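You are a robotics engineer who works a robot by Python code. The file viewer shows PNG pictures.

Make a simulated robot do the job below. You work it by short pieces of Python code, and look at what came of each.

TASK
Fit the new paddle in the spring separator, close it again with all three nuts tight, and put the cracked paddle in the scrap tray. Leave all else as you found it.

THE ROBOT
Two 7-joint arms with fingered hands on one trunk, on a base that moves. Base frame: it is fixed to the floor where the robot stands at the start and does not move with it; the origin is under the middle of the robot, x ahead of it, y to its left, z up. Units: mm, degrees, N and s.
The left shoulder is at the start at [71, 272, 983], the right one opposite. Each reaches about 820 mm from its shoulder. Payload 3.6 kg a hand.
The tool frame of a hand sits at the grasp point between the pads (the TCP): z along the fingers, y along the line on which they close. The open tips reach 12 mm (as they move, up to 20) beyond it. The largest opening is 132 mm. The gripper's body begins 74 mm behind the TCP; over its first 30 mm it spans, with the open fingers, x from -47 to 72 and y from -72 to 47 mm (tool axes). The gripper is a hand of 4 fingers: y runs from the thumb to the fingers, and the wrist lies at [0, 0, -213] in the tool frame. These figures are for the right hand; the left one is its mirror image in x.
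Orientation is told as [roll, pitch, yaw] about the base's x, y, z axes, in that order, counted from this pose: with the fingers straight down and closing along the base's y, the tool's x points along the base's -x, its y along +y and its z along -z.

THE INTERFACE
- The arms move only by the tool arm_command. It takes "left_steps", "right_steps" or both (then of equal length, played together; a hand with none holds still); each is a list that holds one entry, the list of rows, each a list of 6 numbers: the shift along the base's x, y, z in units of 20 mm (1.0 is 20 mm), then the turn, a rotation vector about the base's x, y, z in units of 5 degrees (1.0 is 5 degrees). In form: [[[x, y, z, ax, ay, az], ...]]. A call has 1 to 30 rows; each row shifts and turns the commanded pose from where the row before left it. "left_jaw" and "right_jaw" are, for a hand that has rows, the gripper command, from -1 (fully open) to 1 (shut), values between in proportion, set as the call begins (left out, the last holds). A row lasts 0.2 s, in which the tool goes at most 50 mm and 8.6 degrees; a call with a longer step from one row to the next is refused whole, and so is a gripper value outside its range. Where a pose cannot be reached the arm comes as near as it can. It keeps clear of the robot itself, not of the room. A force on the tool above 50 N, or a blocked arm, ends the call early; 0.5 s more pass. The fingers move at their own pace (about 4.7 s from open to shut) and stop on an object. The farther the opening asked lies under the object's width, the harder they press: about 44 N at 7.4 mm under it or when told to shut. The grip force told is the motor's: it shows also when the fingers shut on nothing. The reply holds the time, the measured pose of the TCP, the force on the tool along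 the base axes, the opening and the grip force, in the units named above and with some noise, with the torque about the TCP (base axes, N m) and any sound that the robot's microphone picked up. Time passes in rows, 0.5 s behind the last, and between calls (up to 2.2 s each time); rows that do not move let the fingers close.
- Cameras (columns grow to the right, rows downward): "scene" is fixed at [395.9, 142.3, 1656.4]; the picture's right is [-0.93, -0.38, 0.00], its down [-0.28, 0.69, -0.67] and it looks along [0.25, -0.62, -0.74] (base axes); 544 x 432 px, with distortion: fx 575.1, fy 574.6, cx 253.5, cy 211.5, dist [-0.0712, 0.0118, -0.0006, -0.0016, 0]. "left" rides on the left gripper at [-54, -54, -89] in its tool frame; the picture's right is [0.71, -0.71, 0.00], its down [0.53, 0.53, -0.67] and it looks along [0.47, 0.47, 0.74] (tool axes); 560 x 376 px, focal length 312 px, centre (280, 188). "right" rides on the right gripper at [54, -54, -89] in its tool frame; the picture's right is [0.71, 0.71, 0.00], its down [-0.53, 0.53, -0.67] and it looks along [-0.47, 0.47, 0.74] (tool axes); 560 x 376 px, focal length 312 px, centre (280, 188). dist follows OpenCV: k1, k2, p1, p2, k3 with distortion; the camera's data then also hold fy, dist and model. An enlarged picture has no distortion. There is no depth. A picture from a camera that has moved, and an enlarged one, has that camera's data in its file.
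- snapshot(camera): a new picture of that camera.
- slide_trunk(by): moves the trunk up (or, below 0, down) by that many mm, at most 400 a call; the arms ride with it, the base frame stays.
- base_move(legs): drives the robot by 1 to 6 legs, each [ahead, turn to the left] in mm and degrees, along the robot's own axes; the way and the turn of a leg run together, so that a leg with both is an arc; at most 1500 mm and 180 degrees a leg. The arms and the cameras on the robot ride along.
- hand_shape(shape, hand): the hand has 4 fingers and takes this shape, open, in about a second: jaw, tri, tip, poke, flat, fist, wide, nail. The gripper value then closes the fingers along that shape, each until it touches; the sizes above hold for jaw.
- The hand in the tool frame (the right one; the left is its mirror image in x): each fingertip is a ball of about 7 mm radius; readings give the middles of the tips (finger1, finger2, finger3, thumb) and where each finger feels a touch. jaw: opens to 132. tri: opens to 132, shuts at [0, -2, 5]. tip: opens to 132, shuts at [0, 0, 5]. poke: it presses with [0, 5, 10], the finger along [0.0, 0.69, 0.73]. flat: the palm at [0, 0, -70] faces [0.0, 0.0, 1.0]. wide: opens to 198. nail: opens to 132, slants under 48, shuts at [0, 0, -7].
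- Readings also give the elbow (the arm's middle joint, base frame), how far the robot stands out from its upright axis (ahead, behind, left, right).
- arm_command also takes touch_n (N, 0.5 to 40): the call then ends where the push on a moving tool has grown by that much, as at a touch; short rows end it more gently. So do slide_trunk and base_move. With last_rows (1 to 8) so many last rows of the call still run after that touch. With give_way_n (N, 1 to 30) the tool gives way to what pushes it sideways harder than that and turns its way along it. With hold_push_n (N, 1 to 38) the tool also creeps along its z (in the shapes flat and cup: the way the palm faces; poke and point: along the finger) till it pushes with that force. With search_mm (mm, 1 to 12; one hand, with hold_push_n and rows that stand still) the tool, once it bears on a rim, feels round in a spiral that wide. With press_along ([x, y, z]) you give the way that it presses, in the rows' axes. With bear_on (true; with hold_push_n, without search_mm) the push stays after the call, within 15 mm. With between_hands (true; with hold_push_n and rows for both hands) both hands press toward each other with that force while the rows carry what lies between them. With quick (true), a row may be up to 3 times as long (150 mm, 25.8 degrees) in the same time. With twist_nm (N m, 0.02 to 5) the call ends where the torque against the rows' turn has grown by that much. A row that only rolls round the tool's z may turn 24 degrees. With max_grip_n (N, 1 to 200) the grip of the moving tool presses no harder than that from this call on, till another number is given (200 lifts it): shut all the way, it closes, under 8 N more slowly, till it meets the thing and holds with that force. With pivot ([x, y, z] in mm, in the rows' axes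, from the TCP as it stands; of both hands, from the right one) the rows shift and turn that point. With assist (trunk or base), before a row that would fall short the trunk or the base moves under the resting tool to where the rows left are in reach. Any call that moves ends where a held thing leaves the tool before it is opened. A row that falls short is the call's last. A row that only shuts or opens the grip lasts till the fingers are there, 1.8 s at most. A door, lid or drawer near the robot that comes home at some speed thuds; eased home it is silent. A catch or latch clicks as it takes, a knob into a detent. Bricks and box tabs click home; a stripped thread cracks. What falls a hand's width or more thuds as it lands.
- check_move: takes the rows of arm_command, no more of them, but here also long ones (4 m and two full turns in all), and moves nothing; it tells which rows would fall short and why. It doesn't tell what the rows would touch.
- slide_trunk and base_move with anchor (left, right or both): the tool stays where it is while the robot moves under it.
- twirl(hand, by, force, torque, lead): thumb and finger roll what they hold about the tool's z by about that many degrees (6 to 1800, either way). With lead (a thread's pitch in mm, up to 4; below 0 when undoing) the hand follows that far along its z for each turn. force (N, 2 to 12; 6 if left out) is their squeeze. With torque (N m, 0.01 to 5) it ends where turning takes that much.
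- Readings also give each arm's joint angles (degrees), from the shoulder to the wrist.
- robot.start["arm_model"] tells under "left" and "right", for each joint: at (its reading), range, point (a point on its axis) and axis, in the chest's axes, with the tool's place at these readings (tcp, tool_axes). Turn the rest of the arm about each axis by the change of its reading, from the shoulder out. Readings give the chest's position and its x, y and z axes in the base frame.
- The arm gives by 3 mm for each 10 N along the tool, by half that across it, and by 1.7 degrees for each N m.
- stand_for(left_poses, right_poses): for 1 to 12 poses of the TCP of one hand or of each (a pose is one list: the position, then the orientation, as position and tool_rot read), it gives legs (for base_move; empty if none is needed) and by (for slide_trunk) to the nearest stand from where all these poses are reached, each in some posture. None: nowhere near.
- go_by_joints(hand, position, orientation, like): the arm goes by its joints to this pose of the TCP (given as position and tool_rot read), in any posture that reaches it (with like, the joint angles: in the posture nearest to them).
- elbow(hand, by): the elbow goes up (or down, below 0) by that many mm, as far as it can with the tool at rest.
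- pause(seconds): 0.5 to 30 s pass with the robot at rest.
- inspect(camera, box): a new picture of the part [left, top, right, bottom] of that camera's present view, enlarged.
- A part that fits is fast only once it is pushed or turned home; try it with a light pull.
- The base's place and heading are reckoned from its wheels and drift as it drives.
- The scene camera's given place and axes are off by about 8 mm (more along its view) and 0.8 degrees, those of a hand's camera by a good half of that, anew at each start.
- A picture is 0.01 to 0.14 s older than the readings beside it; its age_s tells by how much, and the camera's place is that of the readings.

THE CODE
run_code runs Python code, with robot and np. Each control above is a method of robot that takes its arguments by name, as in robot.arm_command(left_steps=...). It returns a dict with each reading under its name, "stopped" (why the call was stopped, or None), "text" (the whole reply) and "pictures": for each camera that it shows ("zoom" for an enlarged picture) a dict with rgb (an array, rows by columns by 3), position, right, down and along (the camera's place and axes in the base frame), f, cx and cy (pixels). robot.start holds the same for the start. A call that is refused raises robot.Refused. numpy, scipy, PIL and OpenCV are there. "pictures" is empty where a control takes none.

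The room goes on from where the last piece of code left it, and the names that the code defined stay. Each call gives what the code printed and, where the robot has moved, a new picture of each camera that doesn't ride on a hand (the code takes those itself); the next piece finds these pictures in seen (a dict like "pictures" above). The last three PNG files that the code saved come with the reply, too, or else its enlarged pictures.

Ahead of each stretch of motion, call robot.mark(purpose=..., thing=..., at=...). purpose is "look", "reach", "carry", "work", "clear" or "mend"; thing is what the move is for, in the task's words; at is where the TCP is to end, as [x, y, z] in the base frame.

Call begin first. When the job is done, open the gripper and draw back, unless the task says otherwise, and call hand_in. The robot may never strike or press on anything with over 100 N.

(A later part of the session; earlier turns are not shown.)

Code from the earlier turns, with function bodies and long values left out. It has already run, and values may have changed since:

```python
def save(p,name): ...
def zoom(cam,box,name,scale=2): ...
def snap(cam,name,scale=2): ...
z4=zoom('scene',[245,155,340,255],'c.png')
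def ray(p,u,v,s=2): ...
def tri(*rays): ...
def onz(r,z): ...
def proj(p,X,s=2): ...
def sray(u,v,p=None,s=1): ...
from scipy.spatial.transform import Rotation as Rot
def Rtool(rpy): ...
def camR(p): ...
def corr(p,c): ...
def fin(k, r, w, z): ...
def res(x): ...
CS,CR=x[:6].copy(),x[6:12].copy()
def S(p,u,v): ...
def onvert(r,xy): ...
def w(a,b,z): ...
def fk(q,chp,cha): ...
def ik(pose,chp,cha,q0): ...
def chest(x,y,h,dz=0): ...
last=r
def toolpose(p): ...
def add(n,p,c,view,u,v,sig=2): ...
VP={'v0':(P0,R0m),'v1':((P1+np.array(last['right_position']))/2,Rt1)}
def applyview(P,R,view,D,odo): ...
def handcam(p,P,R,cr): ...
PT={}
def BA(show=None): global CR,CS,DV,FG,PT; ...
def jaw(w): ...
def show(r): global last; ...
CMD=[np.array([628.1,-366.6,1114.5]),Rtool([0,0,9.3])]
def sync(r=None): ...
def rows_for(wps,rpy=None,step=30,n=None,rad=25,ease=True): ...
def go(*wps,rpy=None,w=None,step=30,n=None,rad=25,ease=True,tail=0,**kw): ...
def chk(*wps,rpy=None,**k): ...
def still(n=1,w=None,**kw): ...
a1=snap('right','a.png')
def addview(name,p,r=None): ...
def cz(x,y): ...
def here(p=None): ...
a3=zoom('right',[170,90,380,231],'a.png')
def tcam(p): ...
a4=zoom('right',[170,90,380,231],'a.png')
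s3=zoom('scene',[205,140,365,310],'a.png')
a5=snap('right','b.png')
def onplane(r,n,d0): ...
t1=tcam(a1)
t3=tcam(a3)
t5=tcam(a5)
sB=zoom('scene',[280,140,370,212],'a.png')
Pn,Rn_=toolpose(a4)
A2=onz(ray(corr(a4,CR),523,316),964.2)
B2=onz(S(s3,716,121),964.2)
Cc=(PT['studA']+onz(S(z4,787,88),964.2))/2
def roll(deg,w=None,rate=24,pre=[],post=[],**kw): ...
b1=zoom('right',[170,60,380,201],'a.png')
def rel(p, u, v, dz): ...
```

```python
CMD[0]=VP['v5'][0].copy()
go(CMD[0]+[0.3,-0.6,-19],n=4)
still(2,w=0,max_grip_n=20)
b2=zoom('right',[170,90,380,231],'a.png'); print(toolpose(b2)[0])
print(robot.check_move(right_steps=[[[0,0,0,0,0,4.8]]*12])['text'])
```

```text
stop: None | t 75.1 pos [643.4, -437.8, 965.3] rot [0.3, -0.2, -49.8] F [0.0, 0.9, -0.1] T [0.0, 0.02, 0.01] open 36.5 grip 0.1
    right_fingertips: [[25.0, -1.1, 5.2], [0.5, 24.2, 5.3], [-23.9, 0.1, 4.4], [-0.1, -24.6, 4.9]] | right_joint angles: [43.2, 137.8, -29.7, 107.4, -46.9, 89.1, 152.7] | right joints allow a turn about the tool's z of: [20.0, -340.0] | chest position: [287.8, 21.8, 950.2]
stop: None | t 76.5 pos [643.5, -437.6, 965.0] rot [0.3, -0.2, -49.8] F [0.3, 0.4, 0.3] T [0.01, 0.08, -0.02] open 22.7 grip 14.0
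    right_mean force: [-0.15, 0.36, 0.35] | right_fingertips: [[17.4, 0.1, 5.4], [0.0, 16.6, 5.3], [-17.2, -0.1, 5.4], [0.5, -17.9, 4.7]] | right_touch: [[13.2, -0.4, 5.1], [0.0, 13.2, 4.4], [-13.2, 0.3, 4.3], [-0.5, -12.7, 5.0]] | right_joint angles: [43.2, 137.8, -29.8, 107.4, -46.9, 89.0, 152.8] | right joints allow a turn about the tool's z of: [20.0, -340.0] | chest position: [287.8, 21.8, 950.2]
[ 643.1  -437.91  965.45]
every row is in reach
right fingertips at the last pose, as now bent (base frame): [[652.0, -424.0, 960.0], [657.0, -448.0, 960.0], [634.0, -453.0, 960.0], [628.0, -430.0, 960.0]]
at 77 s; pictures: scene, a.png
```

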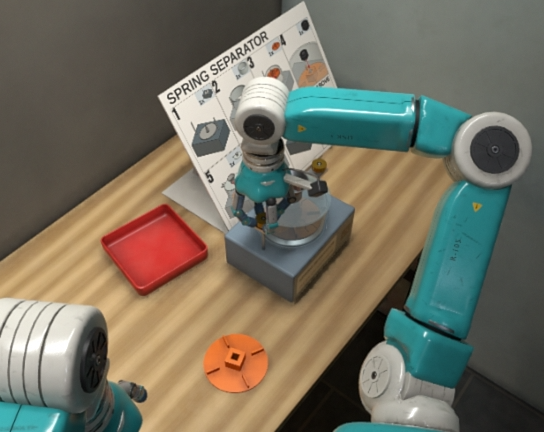

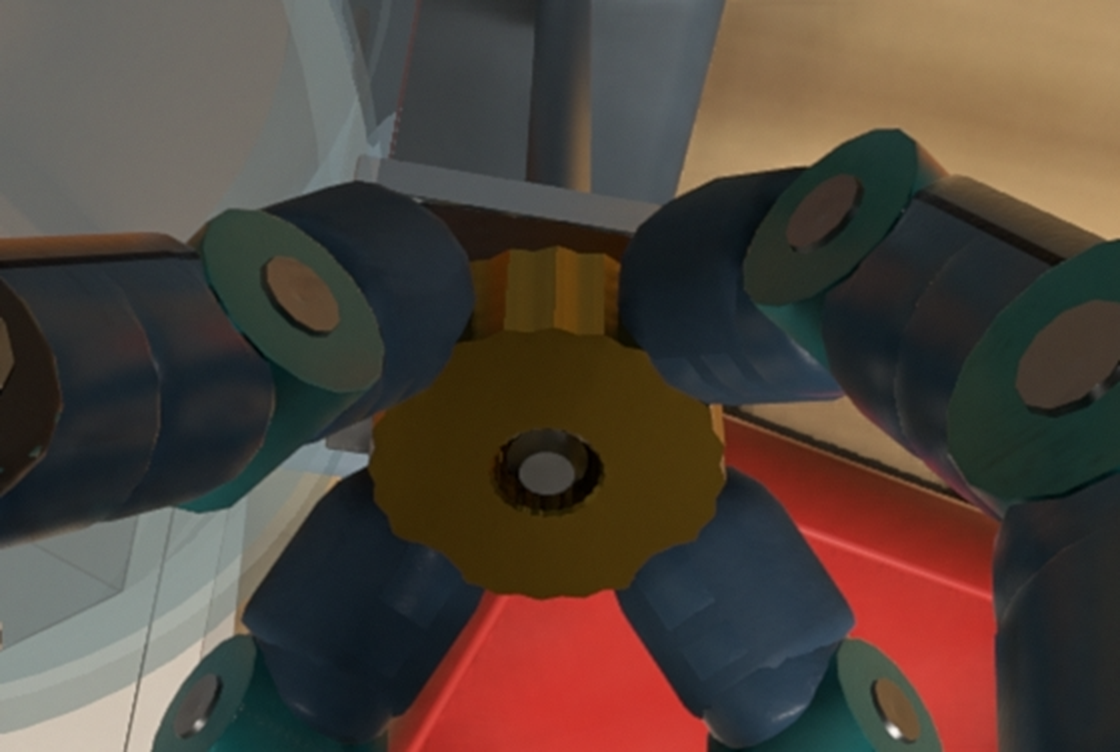

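```python
robot.mark(purpose='work',thing='near lid nut',at=[643,-438,972])
def screw(deg,dz,rate=24,post=[],w=None,**kw):
    n=int(np.ceil(abs(deg)/rate-1e-6)); rows=[[0,0,dz/n/20,0,0,deg/n/5]]*n+list(post)
    if w is not None: kw['right_jaw']=jaw(w)
    r=show(robot.arm_command(right_steps=[rows],**kw))
    if r['stopped']: sync(r)
    else:
        a=np.array(rows,float); CMD[0]=CMD[0]+a[:,:3].sum(0)*20; CMD[1]=Rot.from_euler('z',a[:,5].sum()*5,degrees=True).as_matrix()@CMD[1]
    return r
try:
    screw(288,0.8,rate=12,twist_nm=0.7,post=[[0]*6]*2)
except robot.Refused as e:
    print('refused',e)
    roll(288,rate=12,twist_nm=0.7,post=[[0,0,0.04,0,0,0]]+[[0]*6]*2)
b3=zoom('right',[170,90,380,231],'a.png'); print(toolpose(b3)[0])
```

```text
stop: None | t 82.2 pos [643.5, -437.4, 965.3] rot [0.0, -0.2, -121.9] F [-2.7, -0.1, 1.4] T [0.01, 0.0, -0.04] open 23.3 grip 19.9
    right_mean force: [-2.49, -0.5, 0.36] | right_fingertips: [[16.5, -0.5, 4.7], [0.3, 16.5, 5.0], [-17.1, -0.9, 3.9], [-0.2, -17.0, 4.1]] | right_touch: [[13.0, 0.4, 4.5], [0.0, 12.9, 3.9], [-13.1, -0.5, 4.0], [0.5, -12.9, 4.3]] | right_joint angles: [81.8, 121.8, -50.6, 109.3, -60.5, 106.3, -122.3] | right joints allow a turn about the tool's z of: [310.0, -50.0] | chest position: [287.4, 21.8, 950.1]
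[ 642.15 -438.3   965.97]
at 82 s; pictures: scene, a.png
```

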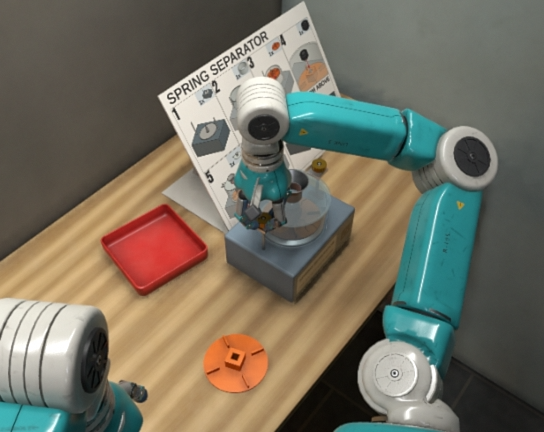

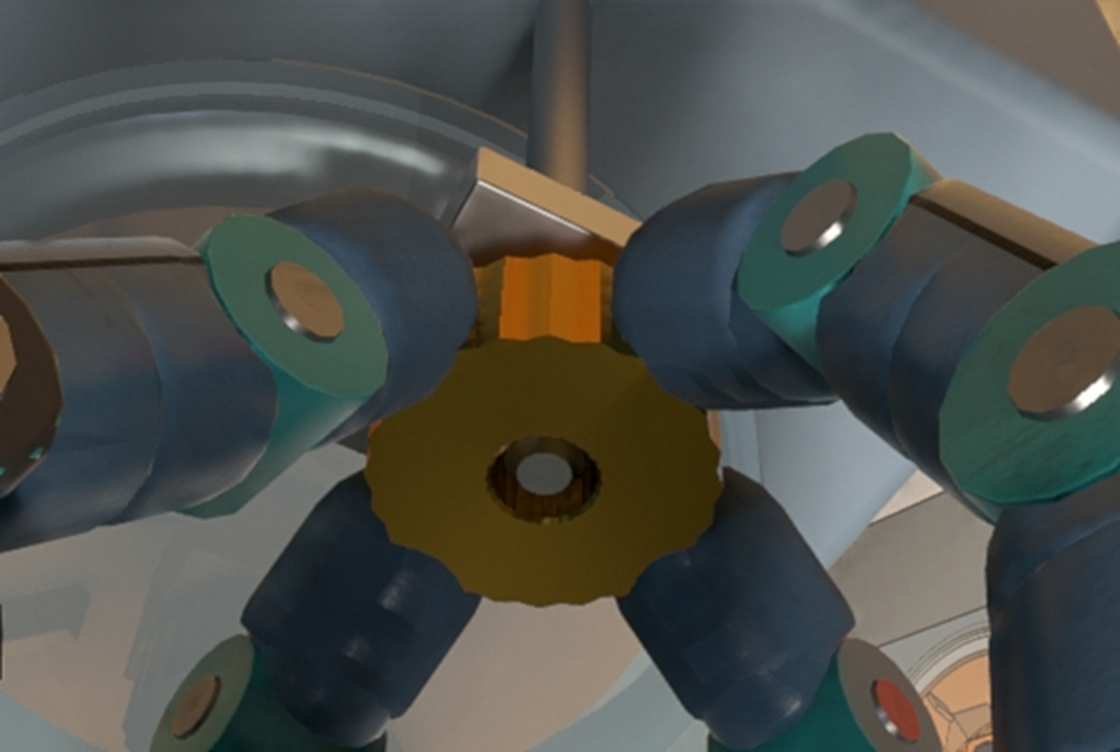

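```python
Z=[0]*6
def turn(deg,d=(0,0,0),rate=24,pre=[],post=[],w=None,quiet=True,**kw):
    global last
    n=int(np.ceil(abs(deg)/rate-1e-6)); rows=list(pre)+[[d[0]/n/20,d[1]/n/20,d[2]/n/20,0,0,deg/n/5]]*n+list(post)
    if w is not None: kw['right_jaw']=jaw(w)
    r=robot.arm_command(right_steps=[rows],**kw); last=r
    if quiet:
        ex=[l for l in r['text'].split('\n') if not l.startswith(('time','left_','right_','trunk','robot x','stands','chest','right joints'))]
        print(deg,'stop:',r['stopped'],'t',r['time'],r['right_position'],r['right_tool_rot'],'F',r.get('right_mean force',r['right_force']),'T',r['right_wrist_torque'],'o',r['right_opening'],'g',r['right_grip_force'],'j',r['right_joint angles'][5:],r.get('right_touch'),ex)
    else: show(r)
    if r['stopped']: sync(r)
    else:
        a=np.array(rows,float); CMD[0]=CMD[0]+a[:,:3].sum(0)*20; CMD[1]=Rot.from_euler('z',a[:,5].sum()*5,degrees=True).as_matrix()@CMD[1]
    return r
r=turn(-288,(-0.3,0,0),rate=22.2,pre=[Z],w=33,twist_nm=0.4)
if not r['stopped']:
    r=turn(288,(0,0,2.1),rate=22.2,pre=[Z],post=[Z]*2,w=0,twist_nm=0.6)
b4=zoom('right',[170,90,380,231],'a.png'); print(toolpose(b4)[0])
```

```text
-288 stop: None t 86.1 [643.4, -437.3, 965.0] [-0.2, 0.0, -50.2] F [0.0, -0.2, -0.5] T [0.0, -0.01, 0.02] o 33.4 g 0.0 j [90.8, 154.5] None []
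288 stop: None t 90.0 [643.4, -437.5, 965.4] [-0.2, -0.1, -121.7] F [-4.36, 3.1, -4.68] T [0.02, 0.01, -0.03] o 22.3 g 19.9 j [106.0, -123.0] [[13.2, -0.9, 4.8], [0.5, 12.8, 5.1], [-12.9, 1.8, 5.4], [-0.6, -12.9, 5.4]] []
[ 642.22 -438.3   965.88]
at 90 s; pictures: scene, a.png
```

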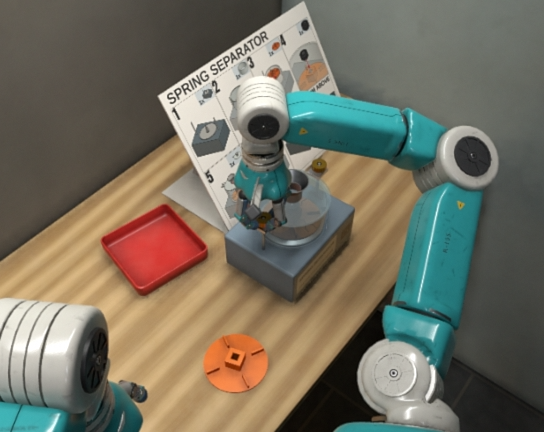

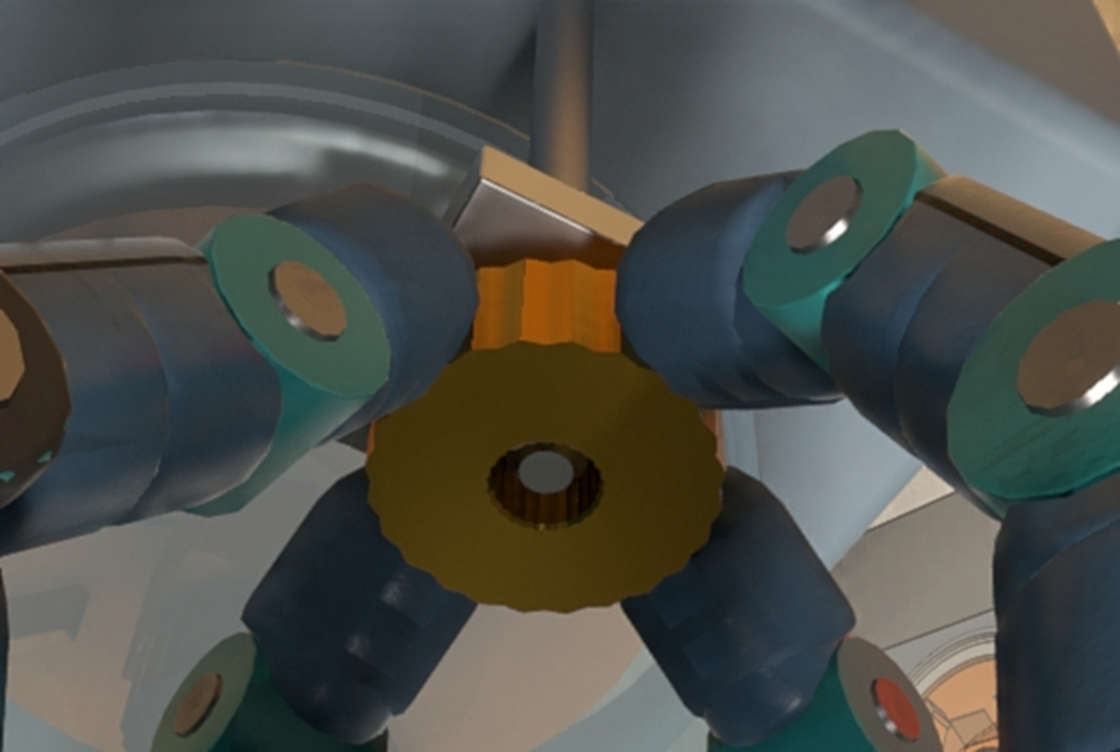

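```python
def undo(nmax,deg=288,back=-1.2,up=2.1,wopen=33):
    for i in range(nmax):
        F=np.array(last.get('right_mean force',[0,0,0])); c=np.clip(F[:2]*0.08,-.6,.6)
        r=turn(-deg,(c[0],c[1],back+np.clip((F[2]+4.5)*0.15,-.6,.3)),rate=22.5,pre=[Z],w=wopen,twist_nm=0.4)
        if r['stopped']: return 'stop'
        r=turn(deg,(0,0,up),rate=22.5,pre=[Z],post=[Z]*2,w=0,twist_nm=0.6)
        if r['stopped']: return 'stop'
        if r['right_mean force'][2]>-1.8: return 'free'
        if np.abs(r['right_mean force']).max()>12: return 'force'
print(undo(4))
b5=zoom('right',[170,90,380,231],'a.png'); print(toolpose(b5)[0])
```

```text
-288 stop: None t 94.3 [642.8, -438.3, 966.0] [-0.1, 0.1, -50.2] F [0.6, 0.1, -0.3] T [0.0, -0.02, -0.02] o 33.1 g 0.0 j [88.6, 152.0] None []
288 stop: None t 98.3 [642.1, -439.1, 967.1] [-0.2, -0.6, -121.5] F [-3.92, 0.0, -3.22] T [0.01, 0.0, -0.02] o 22.3 g 19.8 j [107.1, -122.5] [[14.1, 0.5, 4.1], [-0.1, 12.8, 4.6], [-12.3, 0.3, 4.6], [0.6, -13.4, 4.4]] []
-288 stop: None t 103.3 [644.0, -439.0, 968.4] [-0.1, 0.0, -49.8] F [-0.2, -0.1, -1.3] T [0.02, 0.0, 0.02] o 32.5 g 0.2 j [89.5, 152.6] None []
288 stop: None t 107.3 [643.6, -439.1, 966.9] [0.2, -0.2, -121.6] F [-2.08, 1.33, -2.28] T [0.01, 0.01, 0.02] o 22.5 g 19.9 j [106.7, -122.7] [[13.8, 0.0, 5.4], [0.2, 12.4, 4.5], [-13.7, -0.4, 4.2], [0.3, -13.5, 4.3]] []
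-288 stop: None t 111.4 [643.9, -437.5, 968.6] [-0.1, 0.0, -49.9] F [0.0, -0.1, -0.1] T [0.02, 0.03, -0.01] o 32.5 g 0.1 j [90.9, 153.8] None []
288 stop: None t 115.3 [643.8, -438.7, 970.5] [0.1, -0.3, -121.9] F [-0.84, 0.25, -0.31] T [0.02, 0.0, 0.0] o 20.4 g 19.5 j [107.2, -122.5] [[12.6, 0.8, 5.0], [0.3, 13.9, 4.6], [-12.6, -0.3, 5.2], [0.0, -13.0, 5.7]] []
free
[ 641.59 -438.84  970.68]
at 115 s; pictures: scene, a.png
```

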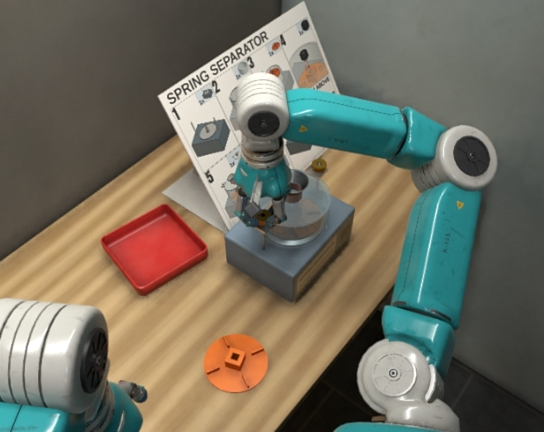

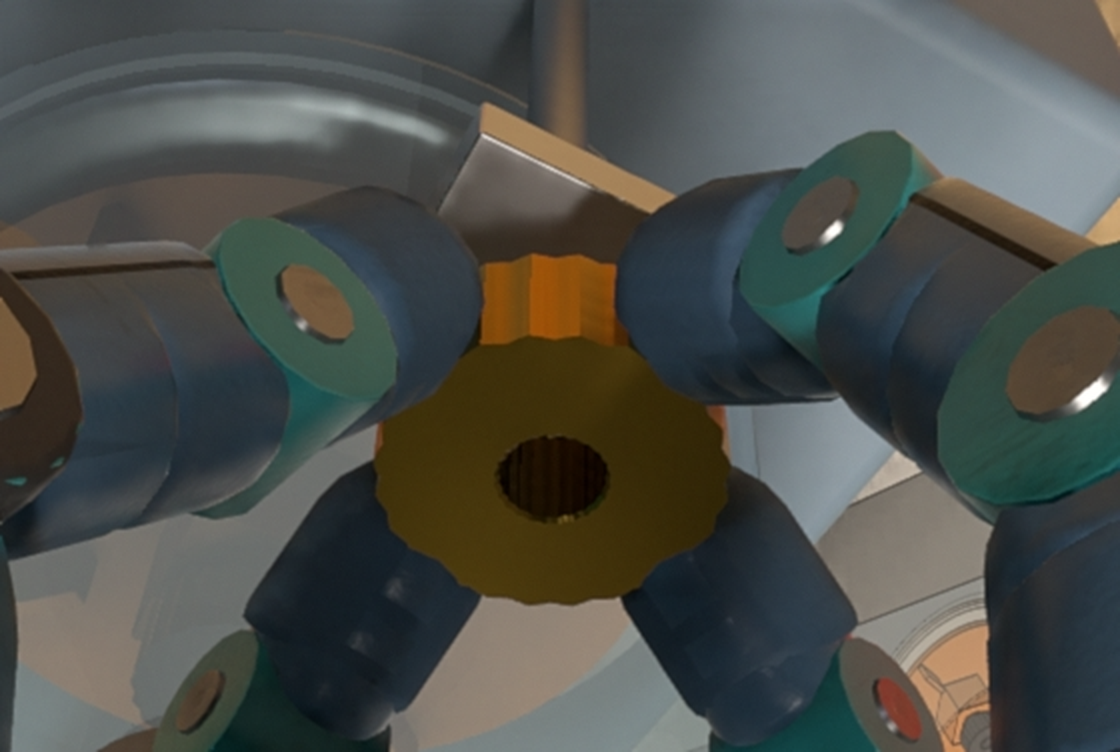

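```python
SA=np.array([642.8,-438.3]); sync(); CMD[0]=np.array([642.7,-438.7,970.6]); CMD[1]=Rtool([0,0,238.2])
PA=np.array([690,-352.])
robot.mark(purpose='carry',thing='near lid nut',at=[690,-352,815])
r=go(CMD[0]+[0,0,16],n=4,ease=False,touch_n=5)
if not r['stopped']:
    try:
        go([643,-438,1000],[690,-352,1000],[690,-352,826],rpy=[0,0,118],n=16,rad=40)
    except robot.Refused as e:
        print(e); go([643,-438,1000],[690,-352,1000],[690,-352,826],rpy=[0,0,118],n=20,rad=40)
    c1=snap('right','a.png')
    s4=zoom('scene',[235,180,325,252],'b.png')
```

```text
stop: None | t 116.5 pos [643.1, -437.9, 989.1] rot [0.1, -0.2, -121.9] F [0.6, -0.2, 0.3] T [0.02, -0.01, 0.02] open 20.4 grip 19.6
    right_fingertips: [[17.5, -0.2, 5.3], [0.1, 16.8, 5.1], [-16.1, -0.1, 5.5], [0.0, -15.8, 5.1]] | right_touch: [[13.4, -0.3, 4.1], [0.0, 14.2, 4.0], [-12.7, 0.7, 4.7], [-0.2, -12.2, 4.3]] | right_joint angles: [80.7, 120.0, -45.2, 106.2, -60.1, 110.8, -121.5] | right joints allow a turn about the tool's z of: [310.0, -50.0] | chest position: [288.4, 20.3, 952.2]
row 6 steps farther than a row can; nothing moved
stop: None | t 121.5 pos [690.5, -351.3, 826.8] rot [0.0, -0.3, 118.1] F [0.5, 0.2, -0.4] T [-0.01, 0.0, 0.01] open 20.5 grip 19.9
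    right_fingertips: [[17.5, -0.2, 5.3], [0.1, 16.8, 5.1], [-16.1, -0.1, 5.5], [0.0, -15.8, 5.1]] | right_touch: [[12.5, -0.3, 6.0], [0.8, 12.7, 5.3], [-13.3, 0.1, 5.2], [-0.3, -13.0, 5.1]] | right_joint angles: [0.0, 132.5, 0.0, 117.1, -53.9, 63.7, 3.1] | right joints allow a turn about the tool's z of: [180.0, -180.0] | chest position: [288.4, 20.4, 952.5]
at 121 s; pictures: scene, a.png, b.png
```

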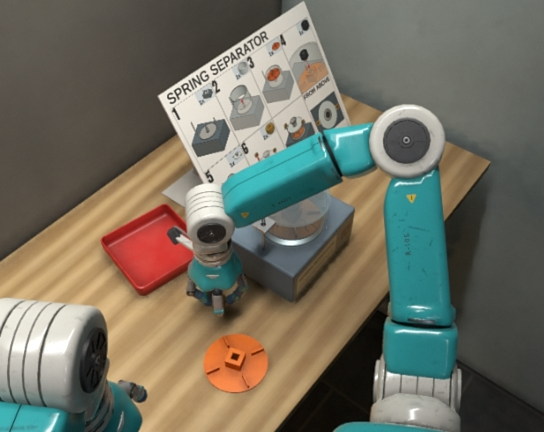

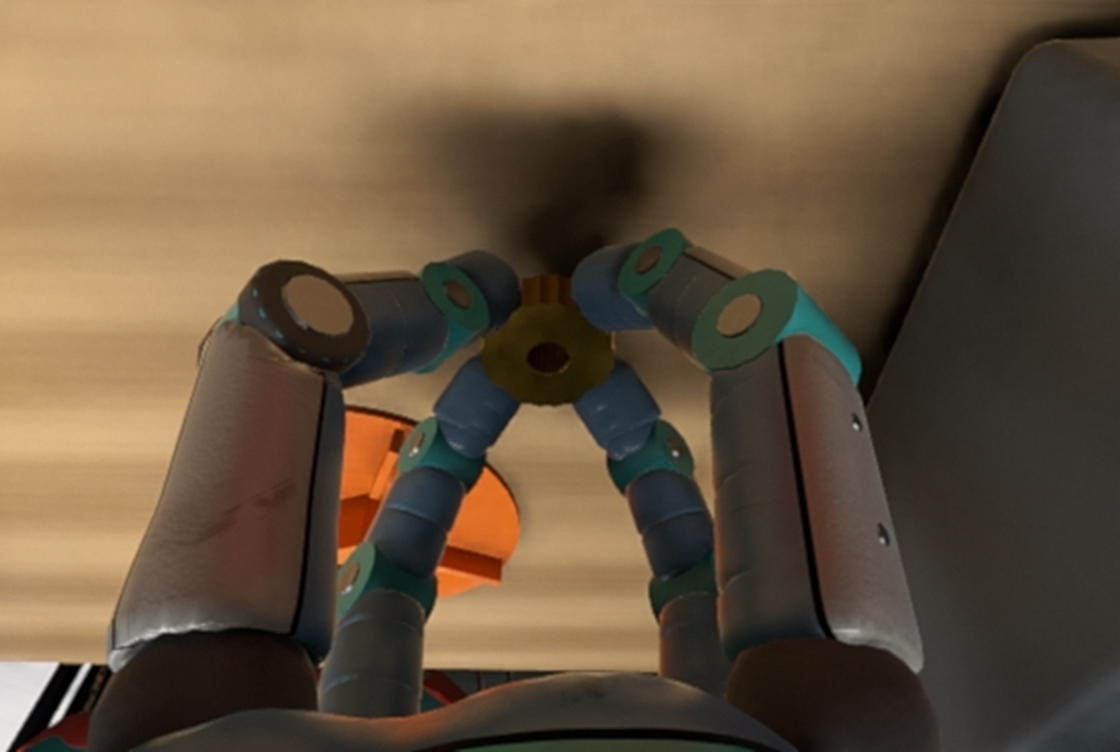

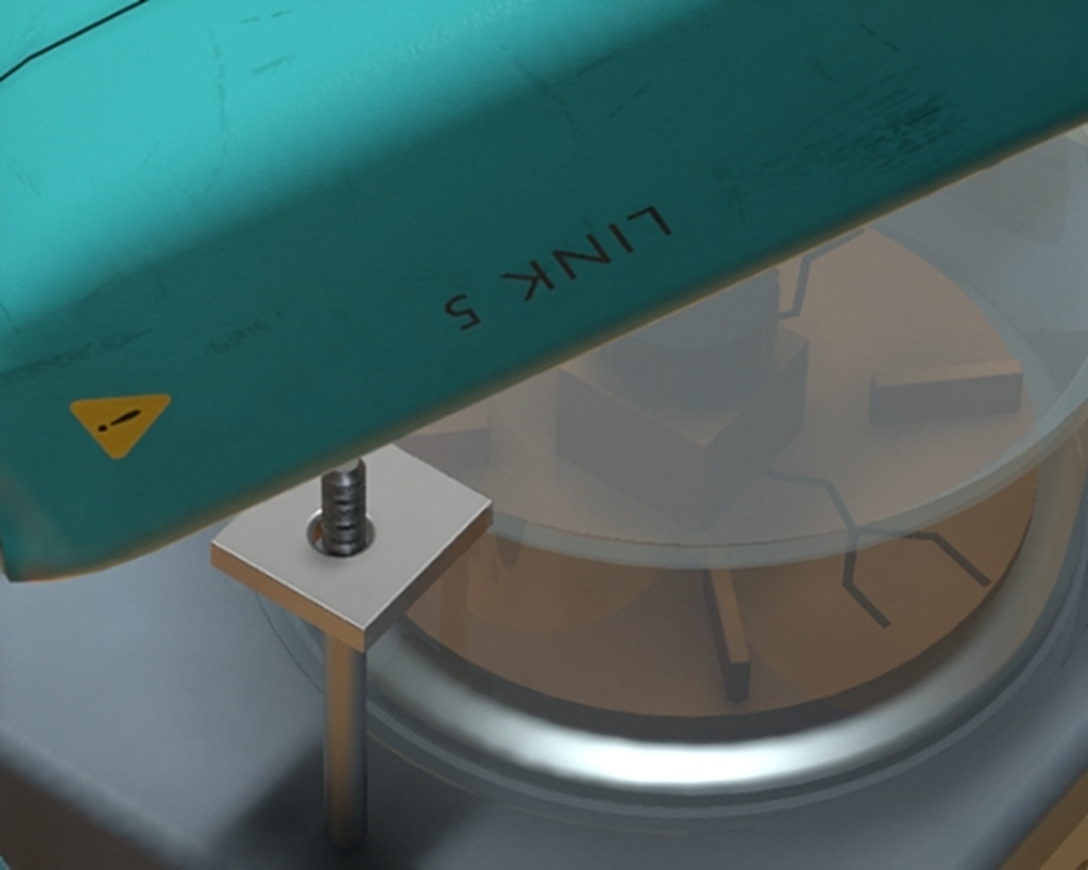

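```python
r=go([690,-352,810],n=8,ease=False,touch_n=2.5)
PAset=np.array(r['right_position']); print(here())
```

```text
stop: stopped in row 7 (right hand): the force on the tool changed by as much as was asked; the commanded pose now lies on the row's line, as far along as the tool got | t 123.4 pos [690.0, -351.6, 814.7] rot [0.0, -0.5, 118.3] F [0.2, 0.4, -0.4] T [-0.03, -0.04, 0.03] open 20.2 grip 20.0
    right_fingertips: [[17.5, -0.2, 5.3], [0.1, 16.8, 5.1], [-16.1, -0.1, 5.5], [0.0, -15.8, 5.1]] | right_touch: [[13.8, -0.1, 5.0], [0.5, 13.2, 4.4], [-13.5, -0.1, 5.3], [-0.1, -12.7, 5.1]] | right_joint angles: [-2.1, 132.4, 0.5, 117.6, -54.9, 61.8, 3.5] | right joints allow a turn about the tool's z of: [180.0, -180.0] | chest position: [288.3, 20.3, 952.5] | stopped in row 7 (right hand): the force on the tool changed by as much as was asked; the commanded pose now lies on the row's line, as far along as the tool got
[ 689.12 -351.98  815.21]
at 123 s; pictures: scene
```

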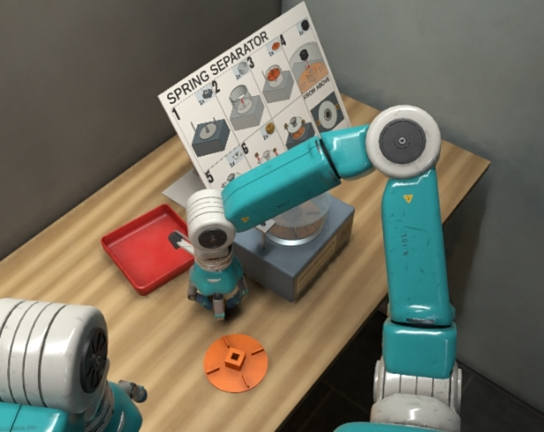

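```python
PAset=CMD[0].copy(); CMD[1]=Rtool([0,-0.2,118.1])
robot.mark(purpose='clear',thing='near lid nut',at=[690,-352,815])
still(1,w=36)
cA=zoom('right',[170,90,380,231],'c.png')
SB=np.array([600.8,-591.3])
robot.mark(purpose='reach',thing='far lid nut',at=[600.8,-591.3,965])
go([690,-352,1020],[*SB,1020],[*SB,984],rpy=[0,0,-50],n=28,rad=45)
d1=zoom('right',[170,60,380,201],'a.png'); addview('v6',d1)
d1f=snap('right','b.png')
```

```text
stop: None | t 124.6 pos [691.3, -351.8, 816.0] rot [0.0, -0.5, 118.3] F [-0.6, 0.7, -0.7] T [-0.01, -0.02, 0.0] open 37.9 grip 0.0
    right_mean force: [-0.28, -0.01, 0.65] | right_fingertips: [[24.2, 0.3, 4.5], [0.2, 25.6, 5.0], [-23.4, 0.0, 4.4], [0.0, -24.4, 5.7]] | right_joint angles: [-2.5, 132.4, 0.7, 117.5, -54.9, 61.7, 3.5] | right joints allow a turn about the tool's z of: [180.0, -180.0] | chest position: [288.4, 20.3, 952.5]
stop: None | t 130.7 pos [602.3, -591.2, 983.6] rot [0.2, 0.1, -50.1] F [-0.1, -0.4, -0.7] T [0.02, -0.02, 0.01] open 38.1 grip 0.1
    right_fingertips: [[24.2, 0.3, 4.5], [0.2, 25.6, 5.0], [-24.2, 0.2, 4.7], [0.0, -24.4, 5.7]] | right_joint angles: [48.0, 140.6, -50.9, 85.2, -48.9, 94.0, 122.5] | right joints allow a turn about the tool's z of: [50.0, -300.0] | chest position: [288.3, 20.4, 952.5]
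v6 [ 601.58 -591.32  984.37] [602.3, -591.2, 983.6] [  0.25   0.17 -50.16]
at 131 s; pictures: scene, c.png, a.png, b.png
```

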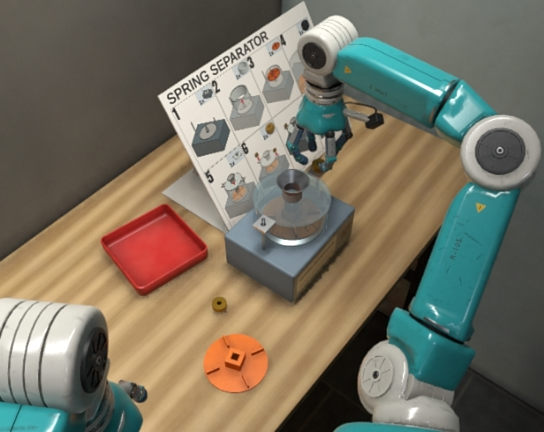

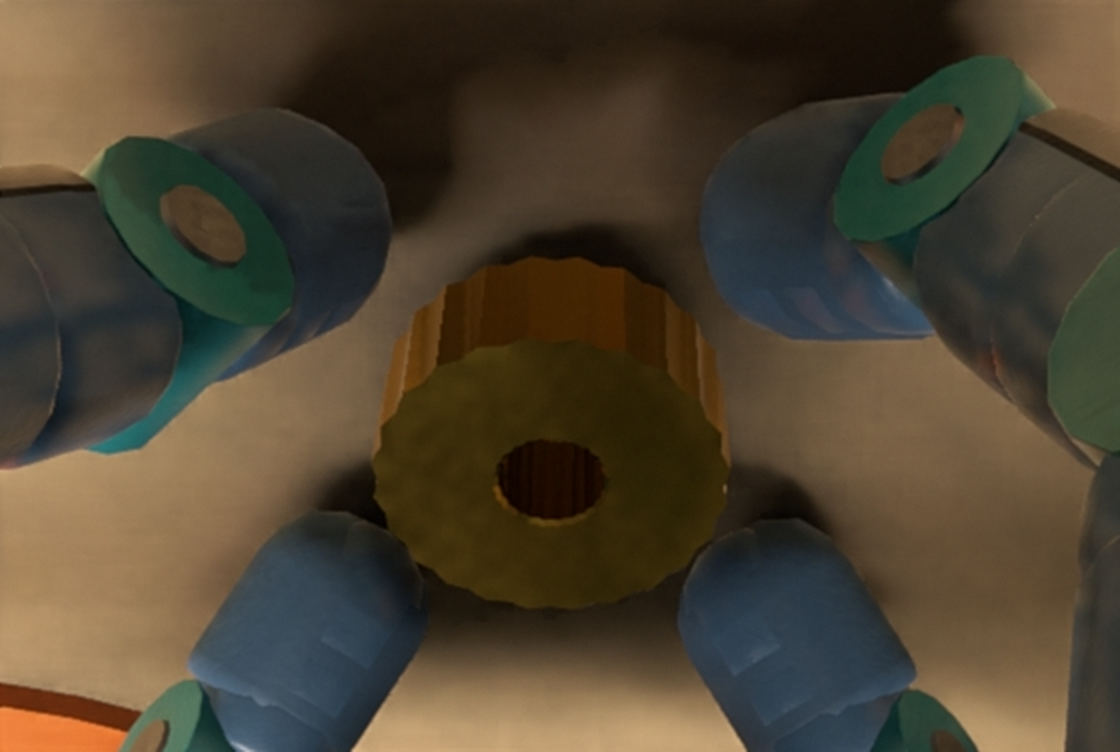

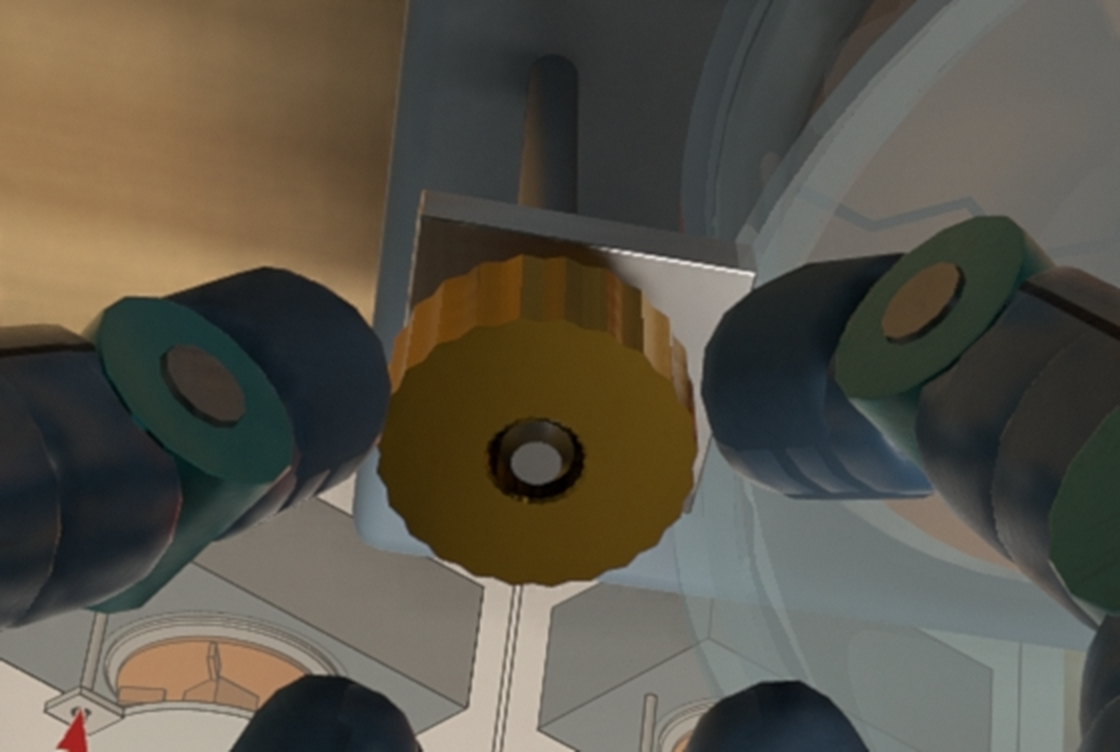

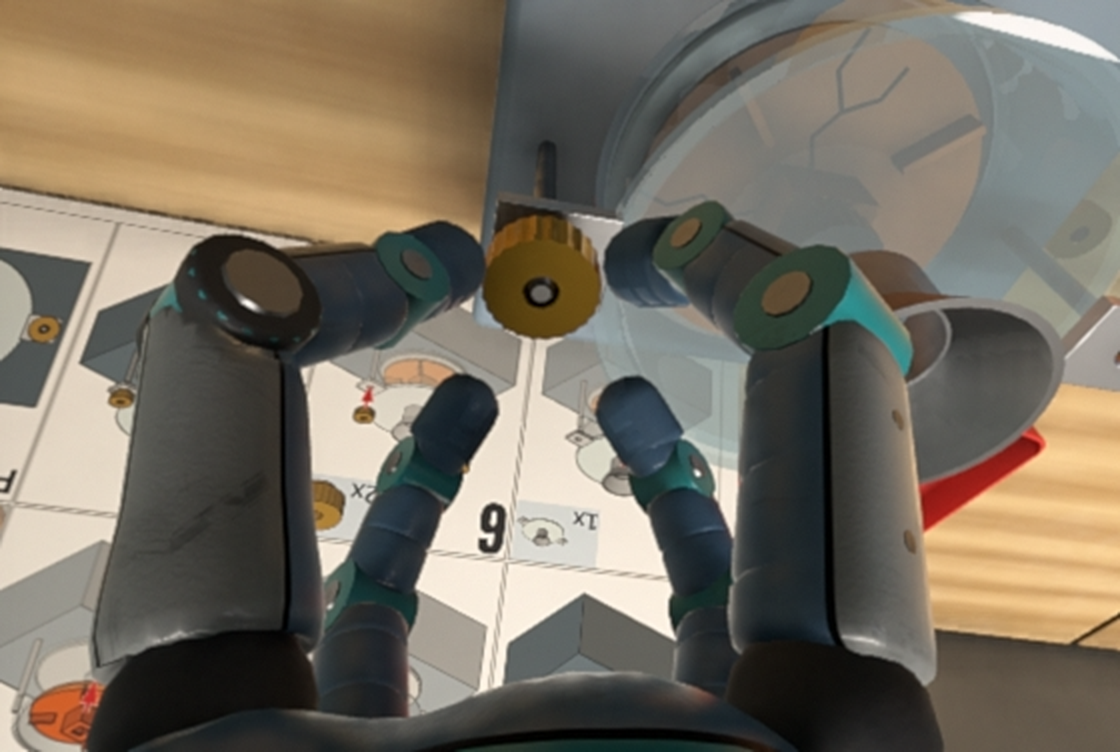

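```python
tA=tcam(cA)
for z in (-1,0,1): print(onz(ray(tA,551,482),z),np.linalg.norm(onz(ray(tA,373,478),z)-onz(ray(tA,730,480),z)))
for dz in (19,20,21): print(dz,rel(d1,536,463,dz),np.linalg.norm(rel(d1,377,455,dz+.5)-rel(d1,697,457,dz+.5)))
print('base',rel(d1,553,82,984-884.5))
print(tri(ray(corr(d1,CR),536,463),S(sB,471,285)))
```

```text
[ 0.75  0.08 -1.  ] 25.86905016894489
[0.13 0.66 0.  ] 26.15039901690842
[-0.49  1.23  1.  ] 26.43174786487192
19 [ -2.51  -0.75 -19.01] 25.877428751092918
20 [ -1.84  -0.85 -20.01] 26.107559719562126
21 [ -1.16  -0.95 -21.01] 26.337690688031323
base [ -1.38  -0.91 -99.51]
(array([ 600.79, -592.35,  963.04]), [0.1, 0.1])
at 131 s; pictures: none, as the robot has not moved
```

```python
CMD[0]=VP['v6'][0].copy()
go(CMD[0]+[-1.7,-1.0,-20],rpy=[0,0,-75],n=6,w=34)
still(2,w=0,max_grip_n=20)
d2=zoom('right',[170,90,380,231],'a.png'); print(toolpose(d2)[0])
print(robot.check_move(right_steps=[[[0,0,0,0,0,4.5]]*14])['text'])
```

```text
stop: None | t 132.2 pos [601.1, -591.7, 964.2] rot [0.0, 0.2, -75.2] F [0.7, 0.1, 0.2] T [-0.04, 0.03, 0.03] open 34.5 grip 0.0
    right_fingertips: [[23.4, -0.6, 5.4], [-0.5, 23.5, 4.8], [-23.8, 0.6, 5.3], [-0.3, -24.2, 4.7]] | right_joint angles: [46.8, 141.8, -54.1, 88.4, -47.5, 89.3, 146.6] | right joints allow a turn about the tool's z of: [30.0, -330.0] | chest position: [288.3, 20.3, 952.6]
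stop: None | t 133.6 pos [600.7, -592.1, 963.8] rot [0.0, 0.2, -75.1] F [-1.0, 0.4, 0.2] T [0.01, 0.03, 0.0] open 22.2 grip 13.6
    right_mean force: [-0.54, 0.0, 0.15] | right_fingertips: [[17.4, -0.1, 4.5], [-0.2, 17.2, 4.9], [-16.9, -0.3, 5.7], [0.3, -17.2, 5.2]] | right_touch: [[12.6, -0.9, 4.1], [0.5, 12.7, 5.6], [-13.5, 0.0, 4.9], [-0.2, -12.9, 4.8]] | right_joint angles: [46.8, 141.8, -54.1, 88.4, -47.6, 89.3, 146.5] | right joints allow a turn about the tool's z of: [30.0, -330.0] | chest position: [288.2, 20.2, 952.6]
[ 600.28 -591.47  962.36]
every row is in reach
right fingertips at the last pose, as now bent (base frame): [[609.0, -578.0, 960.0], [615.0, -601.0, 959.0], [592.0, -607.0, 959.0], [585.0, -584.0, 959.0]]
at 134 s; pictures: scene, a.png
```

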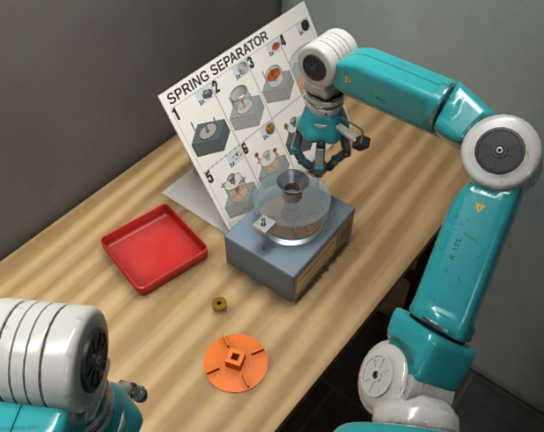

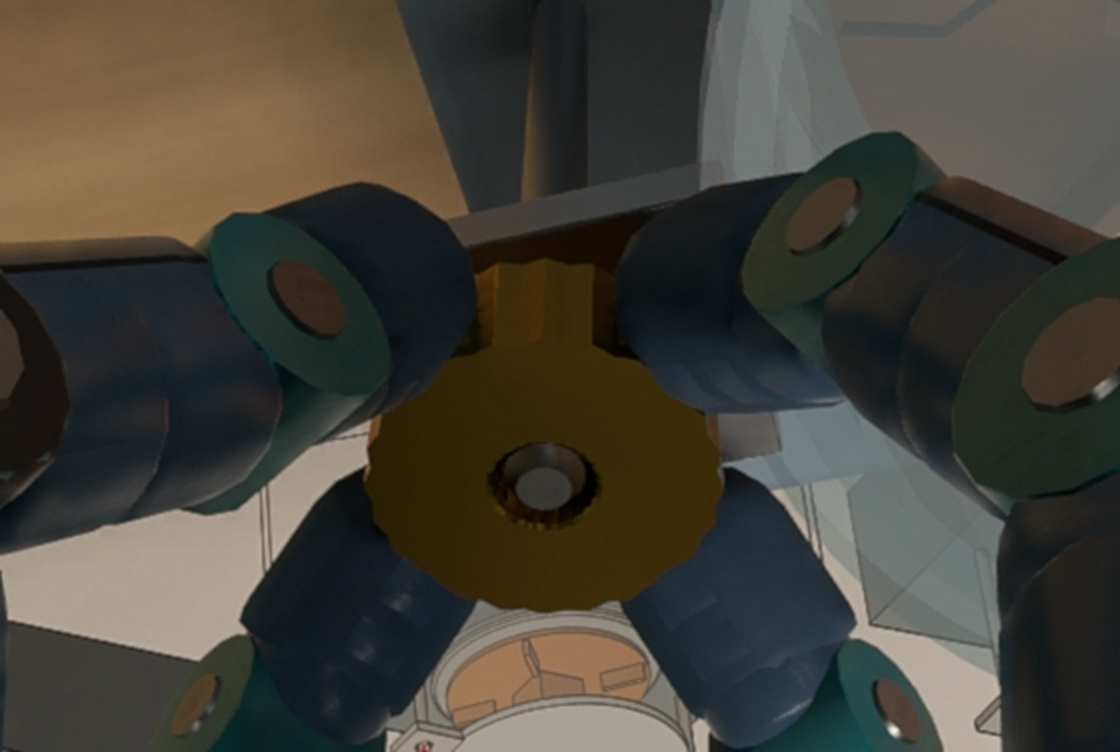

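```python
robot.mark(purpose='work',thing='far lid nut',at=[600.7,-592,970])
r=turn(6,(0,0,0),rate=3,twist_nm=0.7)
r=turn(304,(0,0,2.0),rate=16,post=[Z]*2,twist_nm=0.7)
d3=zoom('right',[170,90,380,231],'a.png'); print(toolpose(d3)[0])
```

```text
6 stop: None t 134.5 [600.9, -592.1, 963.8] [-0.2, 0.2, -69.6] F [-2.3, -0.2, -0.7] T [0.0, 0.0, 0.03] o 22.2 g 19.9 j [90.0, 141.5] [[13.6, 0.1, 3.8], [-0.2, 12.5, 5.3], [-12.5, 0.3, 5.9], [-0.2, -12.8, 5.0]] []
304 stop: None t 139.1 [600.5, -593.0, 964.2] [-0.2, 0.1, -125.2] F [-1.46, -2.07, -2.26] T [-0.01, 0.04, -0.03] o 22.3 g 20.4 j [107.4, -151.8] [[12.8, 0.2, 4.7], [-0.2, 13.8, 4.3], [-13.2, -0.2, 5.1], [0.3, -13.3, 5.0]] []
[ 600.1  -592.85  965.78]
at 139 s; pictures: scene, a.png
```

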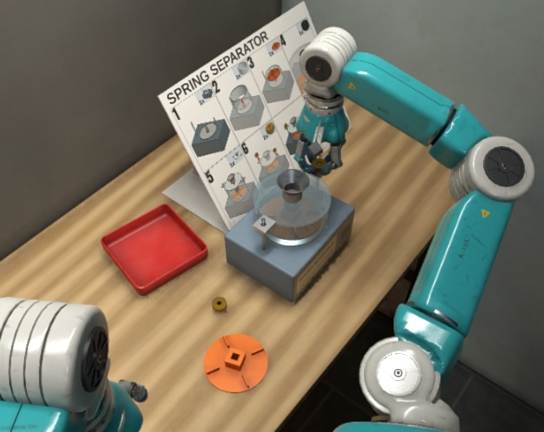

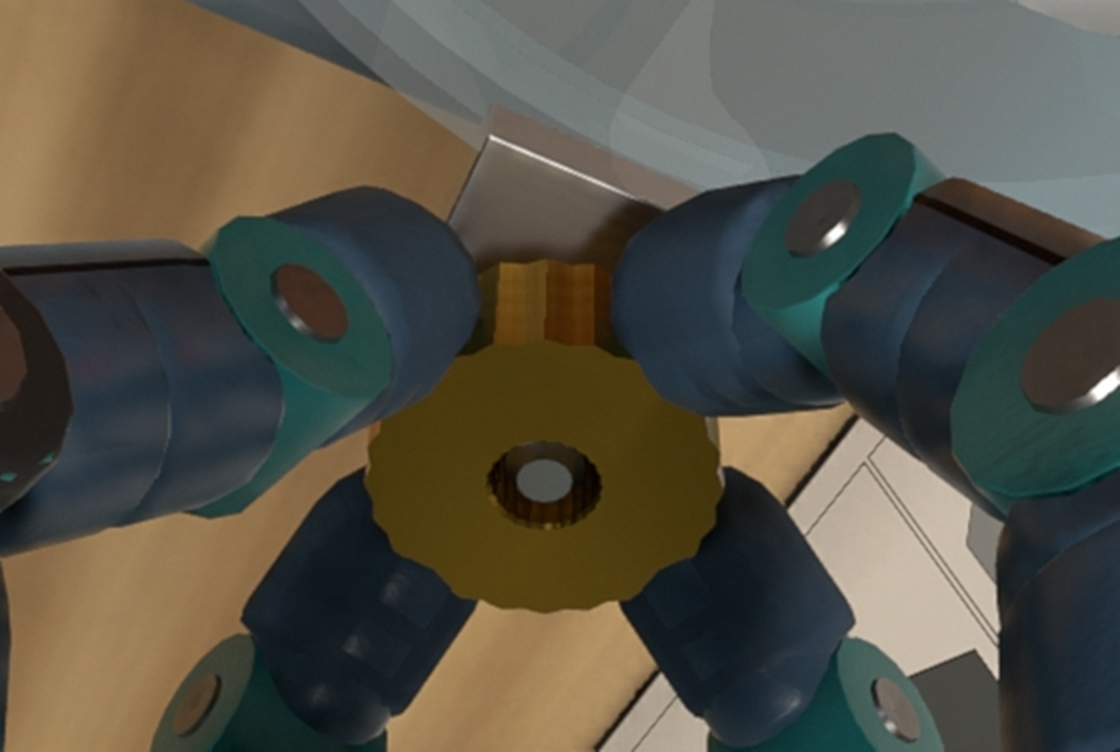

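```python
print(undo(5,deg=310,back=-1.4,up=2.4))
d4=zoom('right',[170,90,380,231],'a.png'); print(toolpose(d4)[0])
```

```text
-310 stop: None t 143.2 [601.2, -592.0, 964.5] [-0.1, -0.1, -75.3] F [-0.6, 0.0, 1.0] T [0.04, -0.01, 0.0] o 32.5 g 0.0 j [89.8, 147.7] None []
310 stop: None t 147.4 [600.7, -592.0, 966.0] [-0.2, 0.1, -124.9] F [-0.25, 2.85, -4.95] T [0.0, 0.01, -0.06] o 22.3 g 20.0 j [108.0, -152.0] [[13.0, 0.5, 4.9], [0.0, 13.0, 4.7], [-12.8, 0.4, 5.5], [-0.3, -12.5, 4.9]] []
-310 stop: None t 151.9 [600.2, -591.4, 966.5] [-0.1, 0.1, -75.3] F [1.0, 0.5, 0.8] T [0.03, -0.02, 0.04] o 33.1 g 0.1 j [89.9, 147.3] None []
310 stop: None t 156.4 [601.6, -592.4, 966.8] [-0.1, -0.1, -124.8] F [-2.62, 1.78, -3.77] T [0.0, 0.01, -0.07] o 22.2 g 20.0 j [107.5, -152.2] [[12.4, -0.8, 5.2], [-0.2, 13.5, 4.9], [-14.8, 0.1, 5.1], [-0.3, -13.1, 5.1]] []
-310 stop: None t 161.5 [601.4, -592.9, 967.1] [-0.3, 0.0, -75.5] F [-0.3, 0.5, 0.9] T [0.03, -0.01, 0.01] o 32.8 g 0.1 j [88.9, 146.1] None []
310 stop: None t 165.7 [599.0, -591.6, 968.6] [-0.2, -0.1, -125.0] F [-2.23, -1.45, -3.23] T [-0.03, 0.03, -0.01] o 23.4 g 20.2 j [107.9, -151.8] [[13.1, 0.3, 3.9], [0.4, 13.5, 3.7], [-13.0, 0.3, 4.5], [0.5, -12.8, 3.6]] []
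-310 stop: None t 169.8 [599.1, -592.4, 968.8] [-0.1, 0.0, -75.3] F [-0.2, -0.8, -0.4] T [0.0, 0.02, 0.02] o 32.7 g 0.1 j [89.2, 146.3] None []
310 stop: None t 174.5 [599.7, -592.0, 971.4] [0.2, 0.0, -125.3] F [0.13, 0.05, -0.43] T [0.0, 0.01, -0.01] o 23.0 g 19.6 j [108.0, -152.0] [[12.7, 0.8, 4.6], [0.2, 12.8, 4.0], [-12.5, -0.2, 4.0], [0.6, -13.6, 4.8]] []
free
[ 598.98 -593.04  972.82]
at 175 s; pictures: scene, a.png
```

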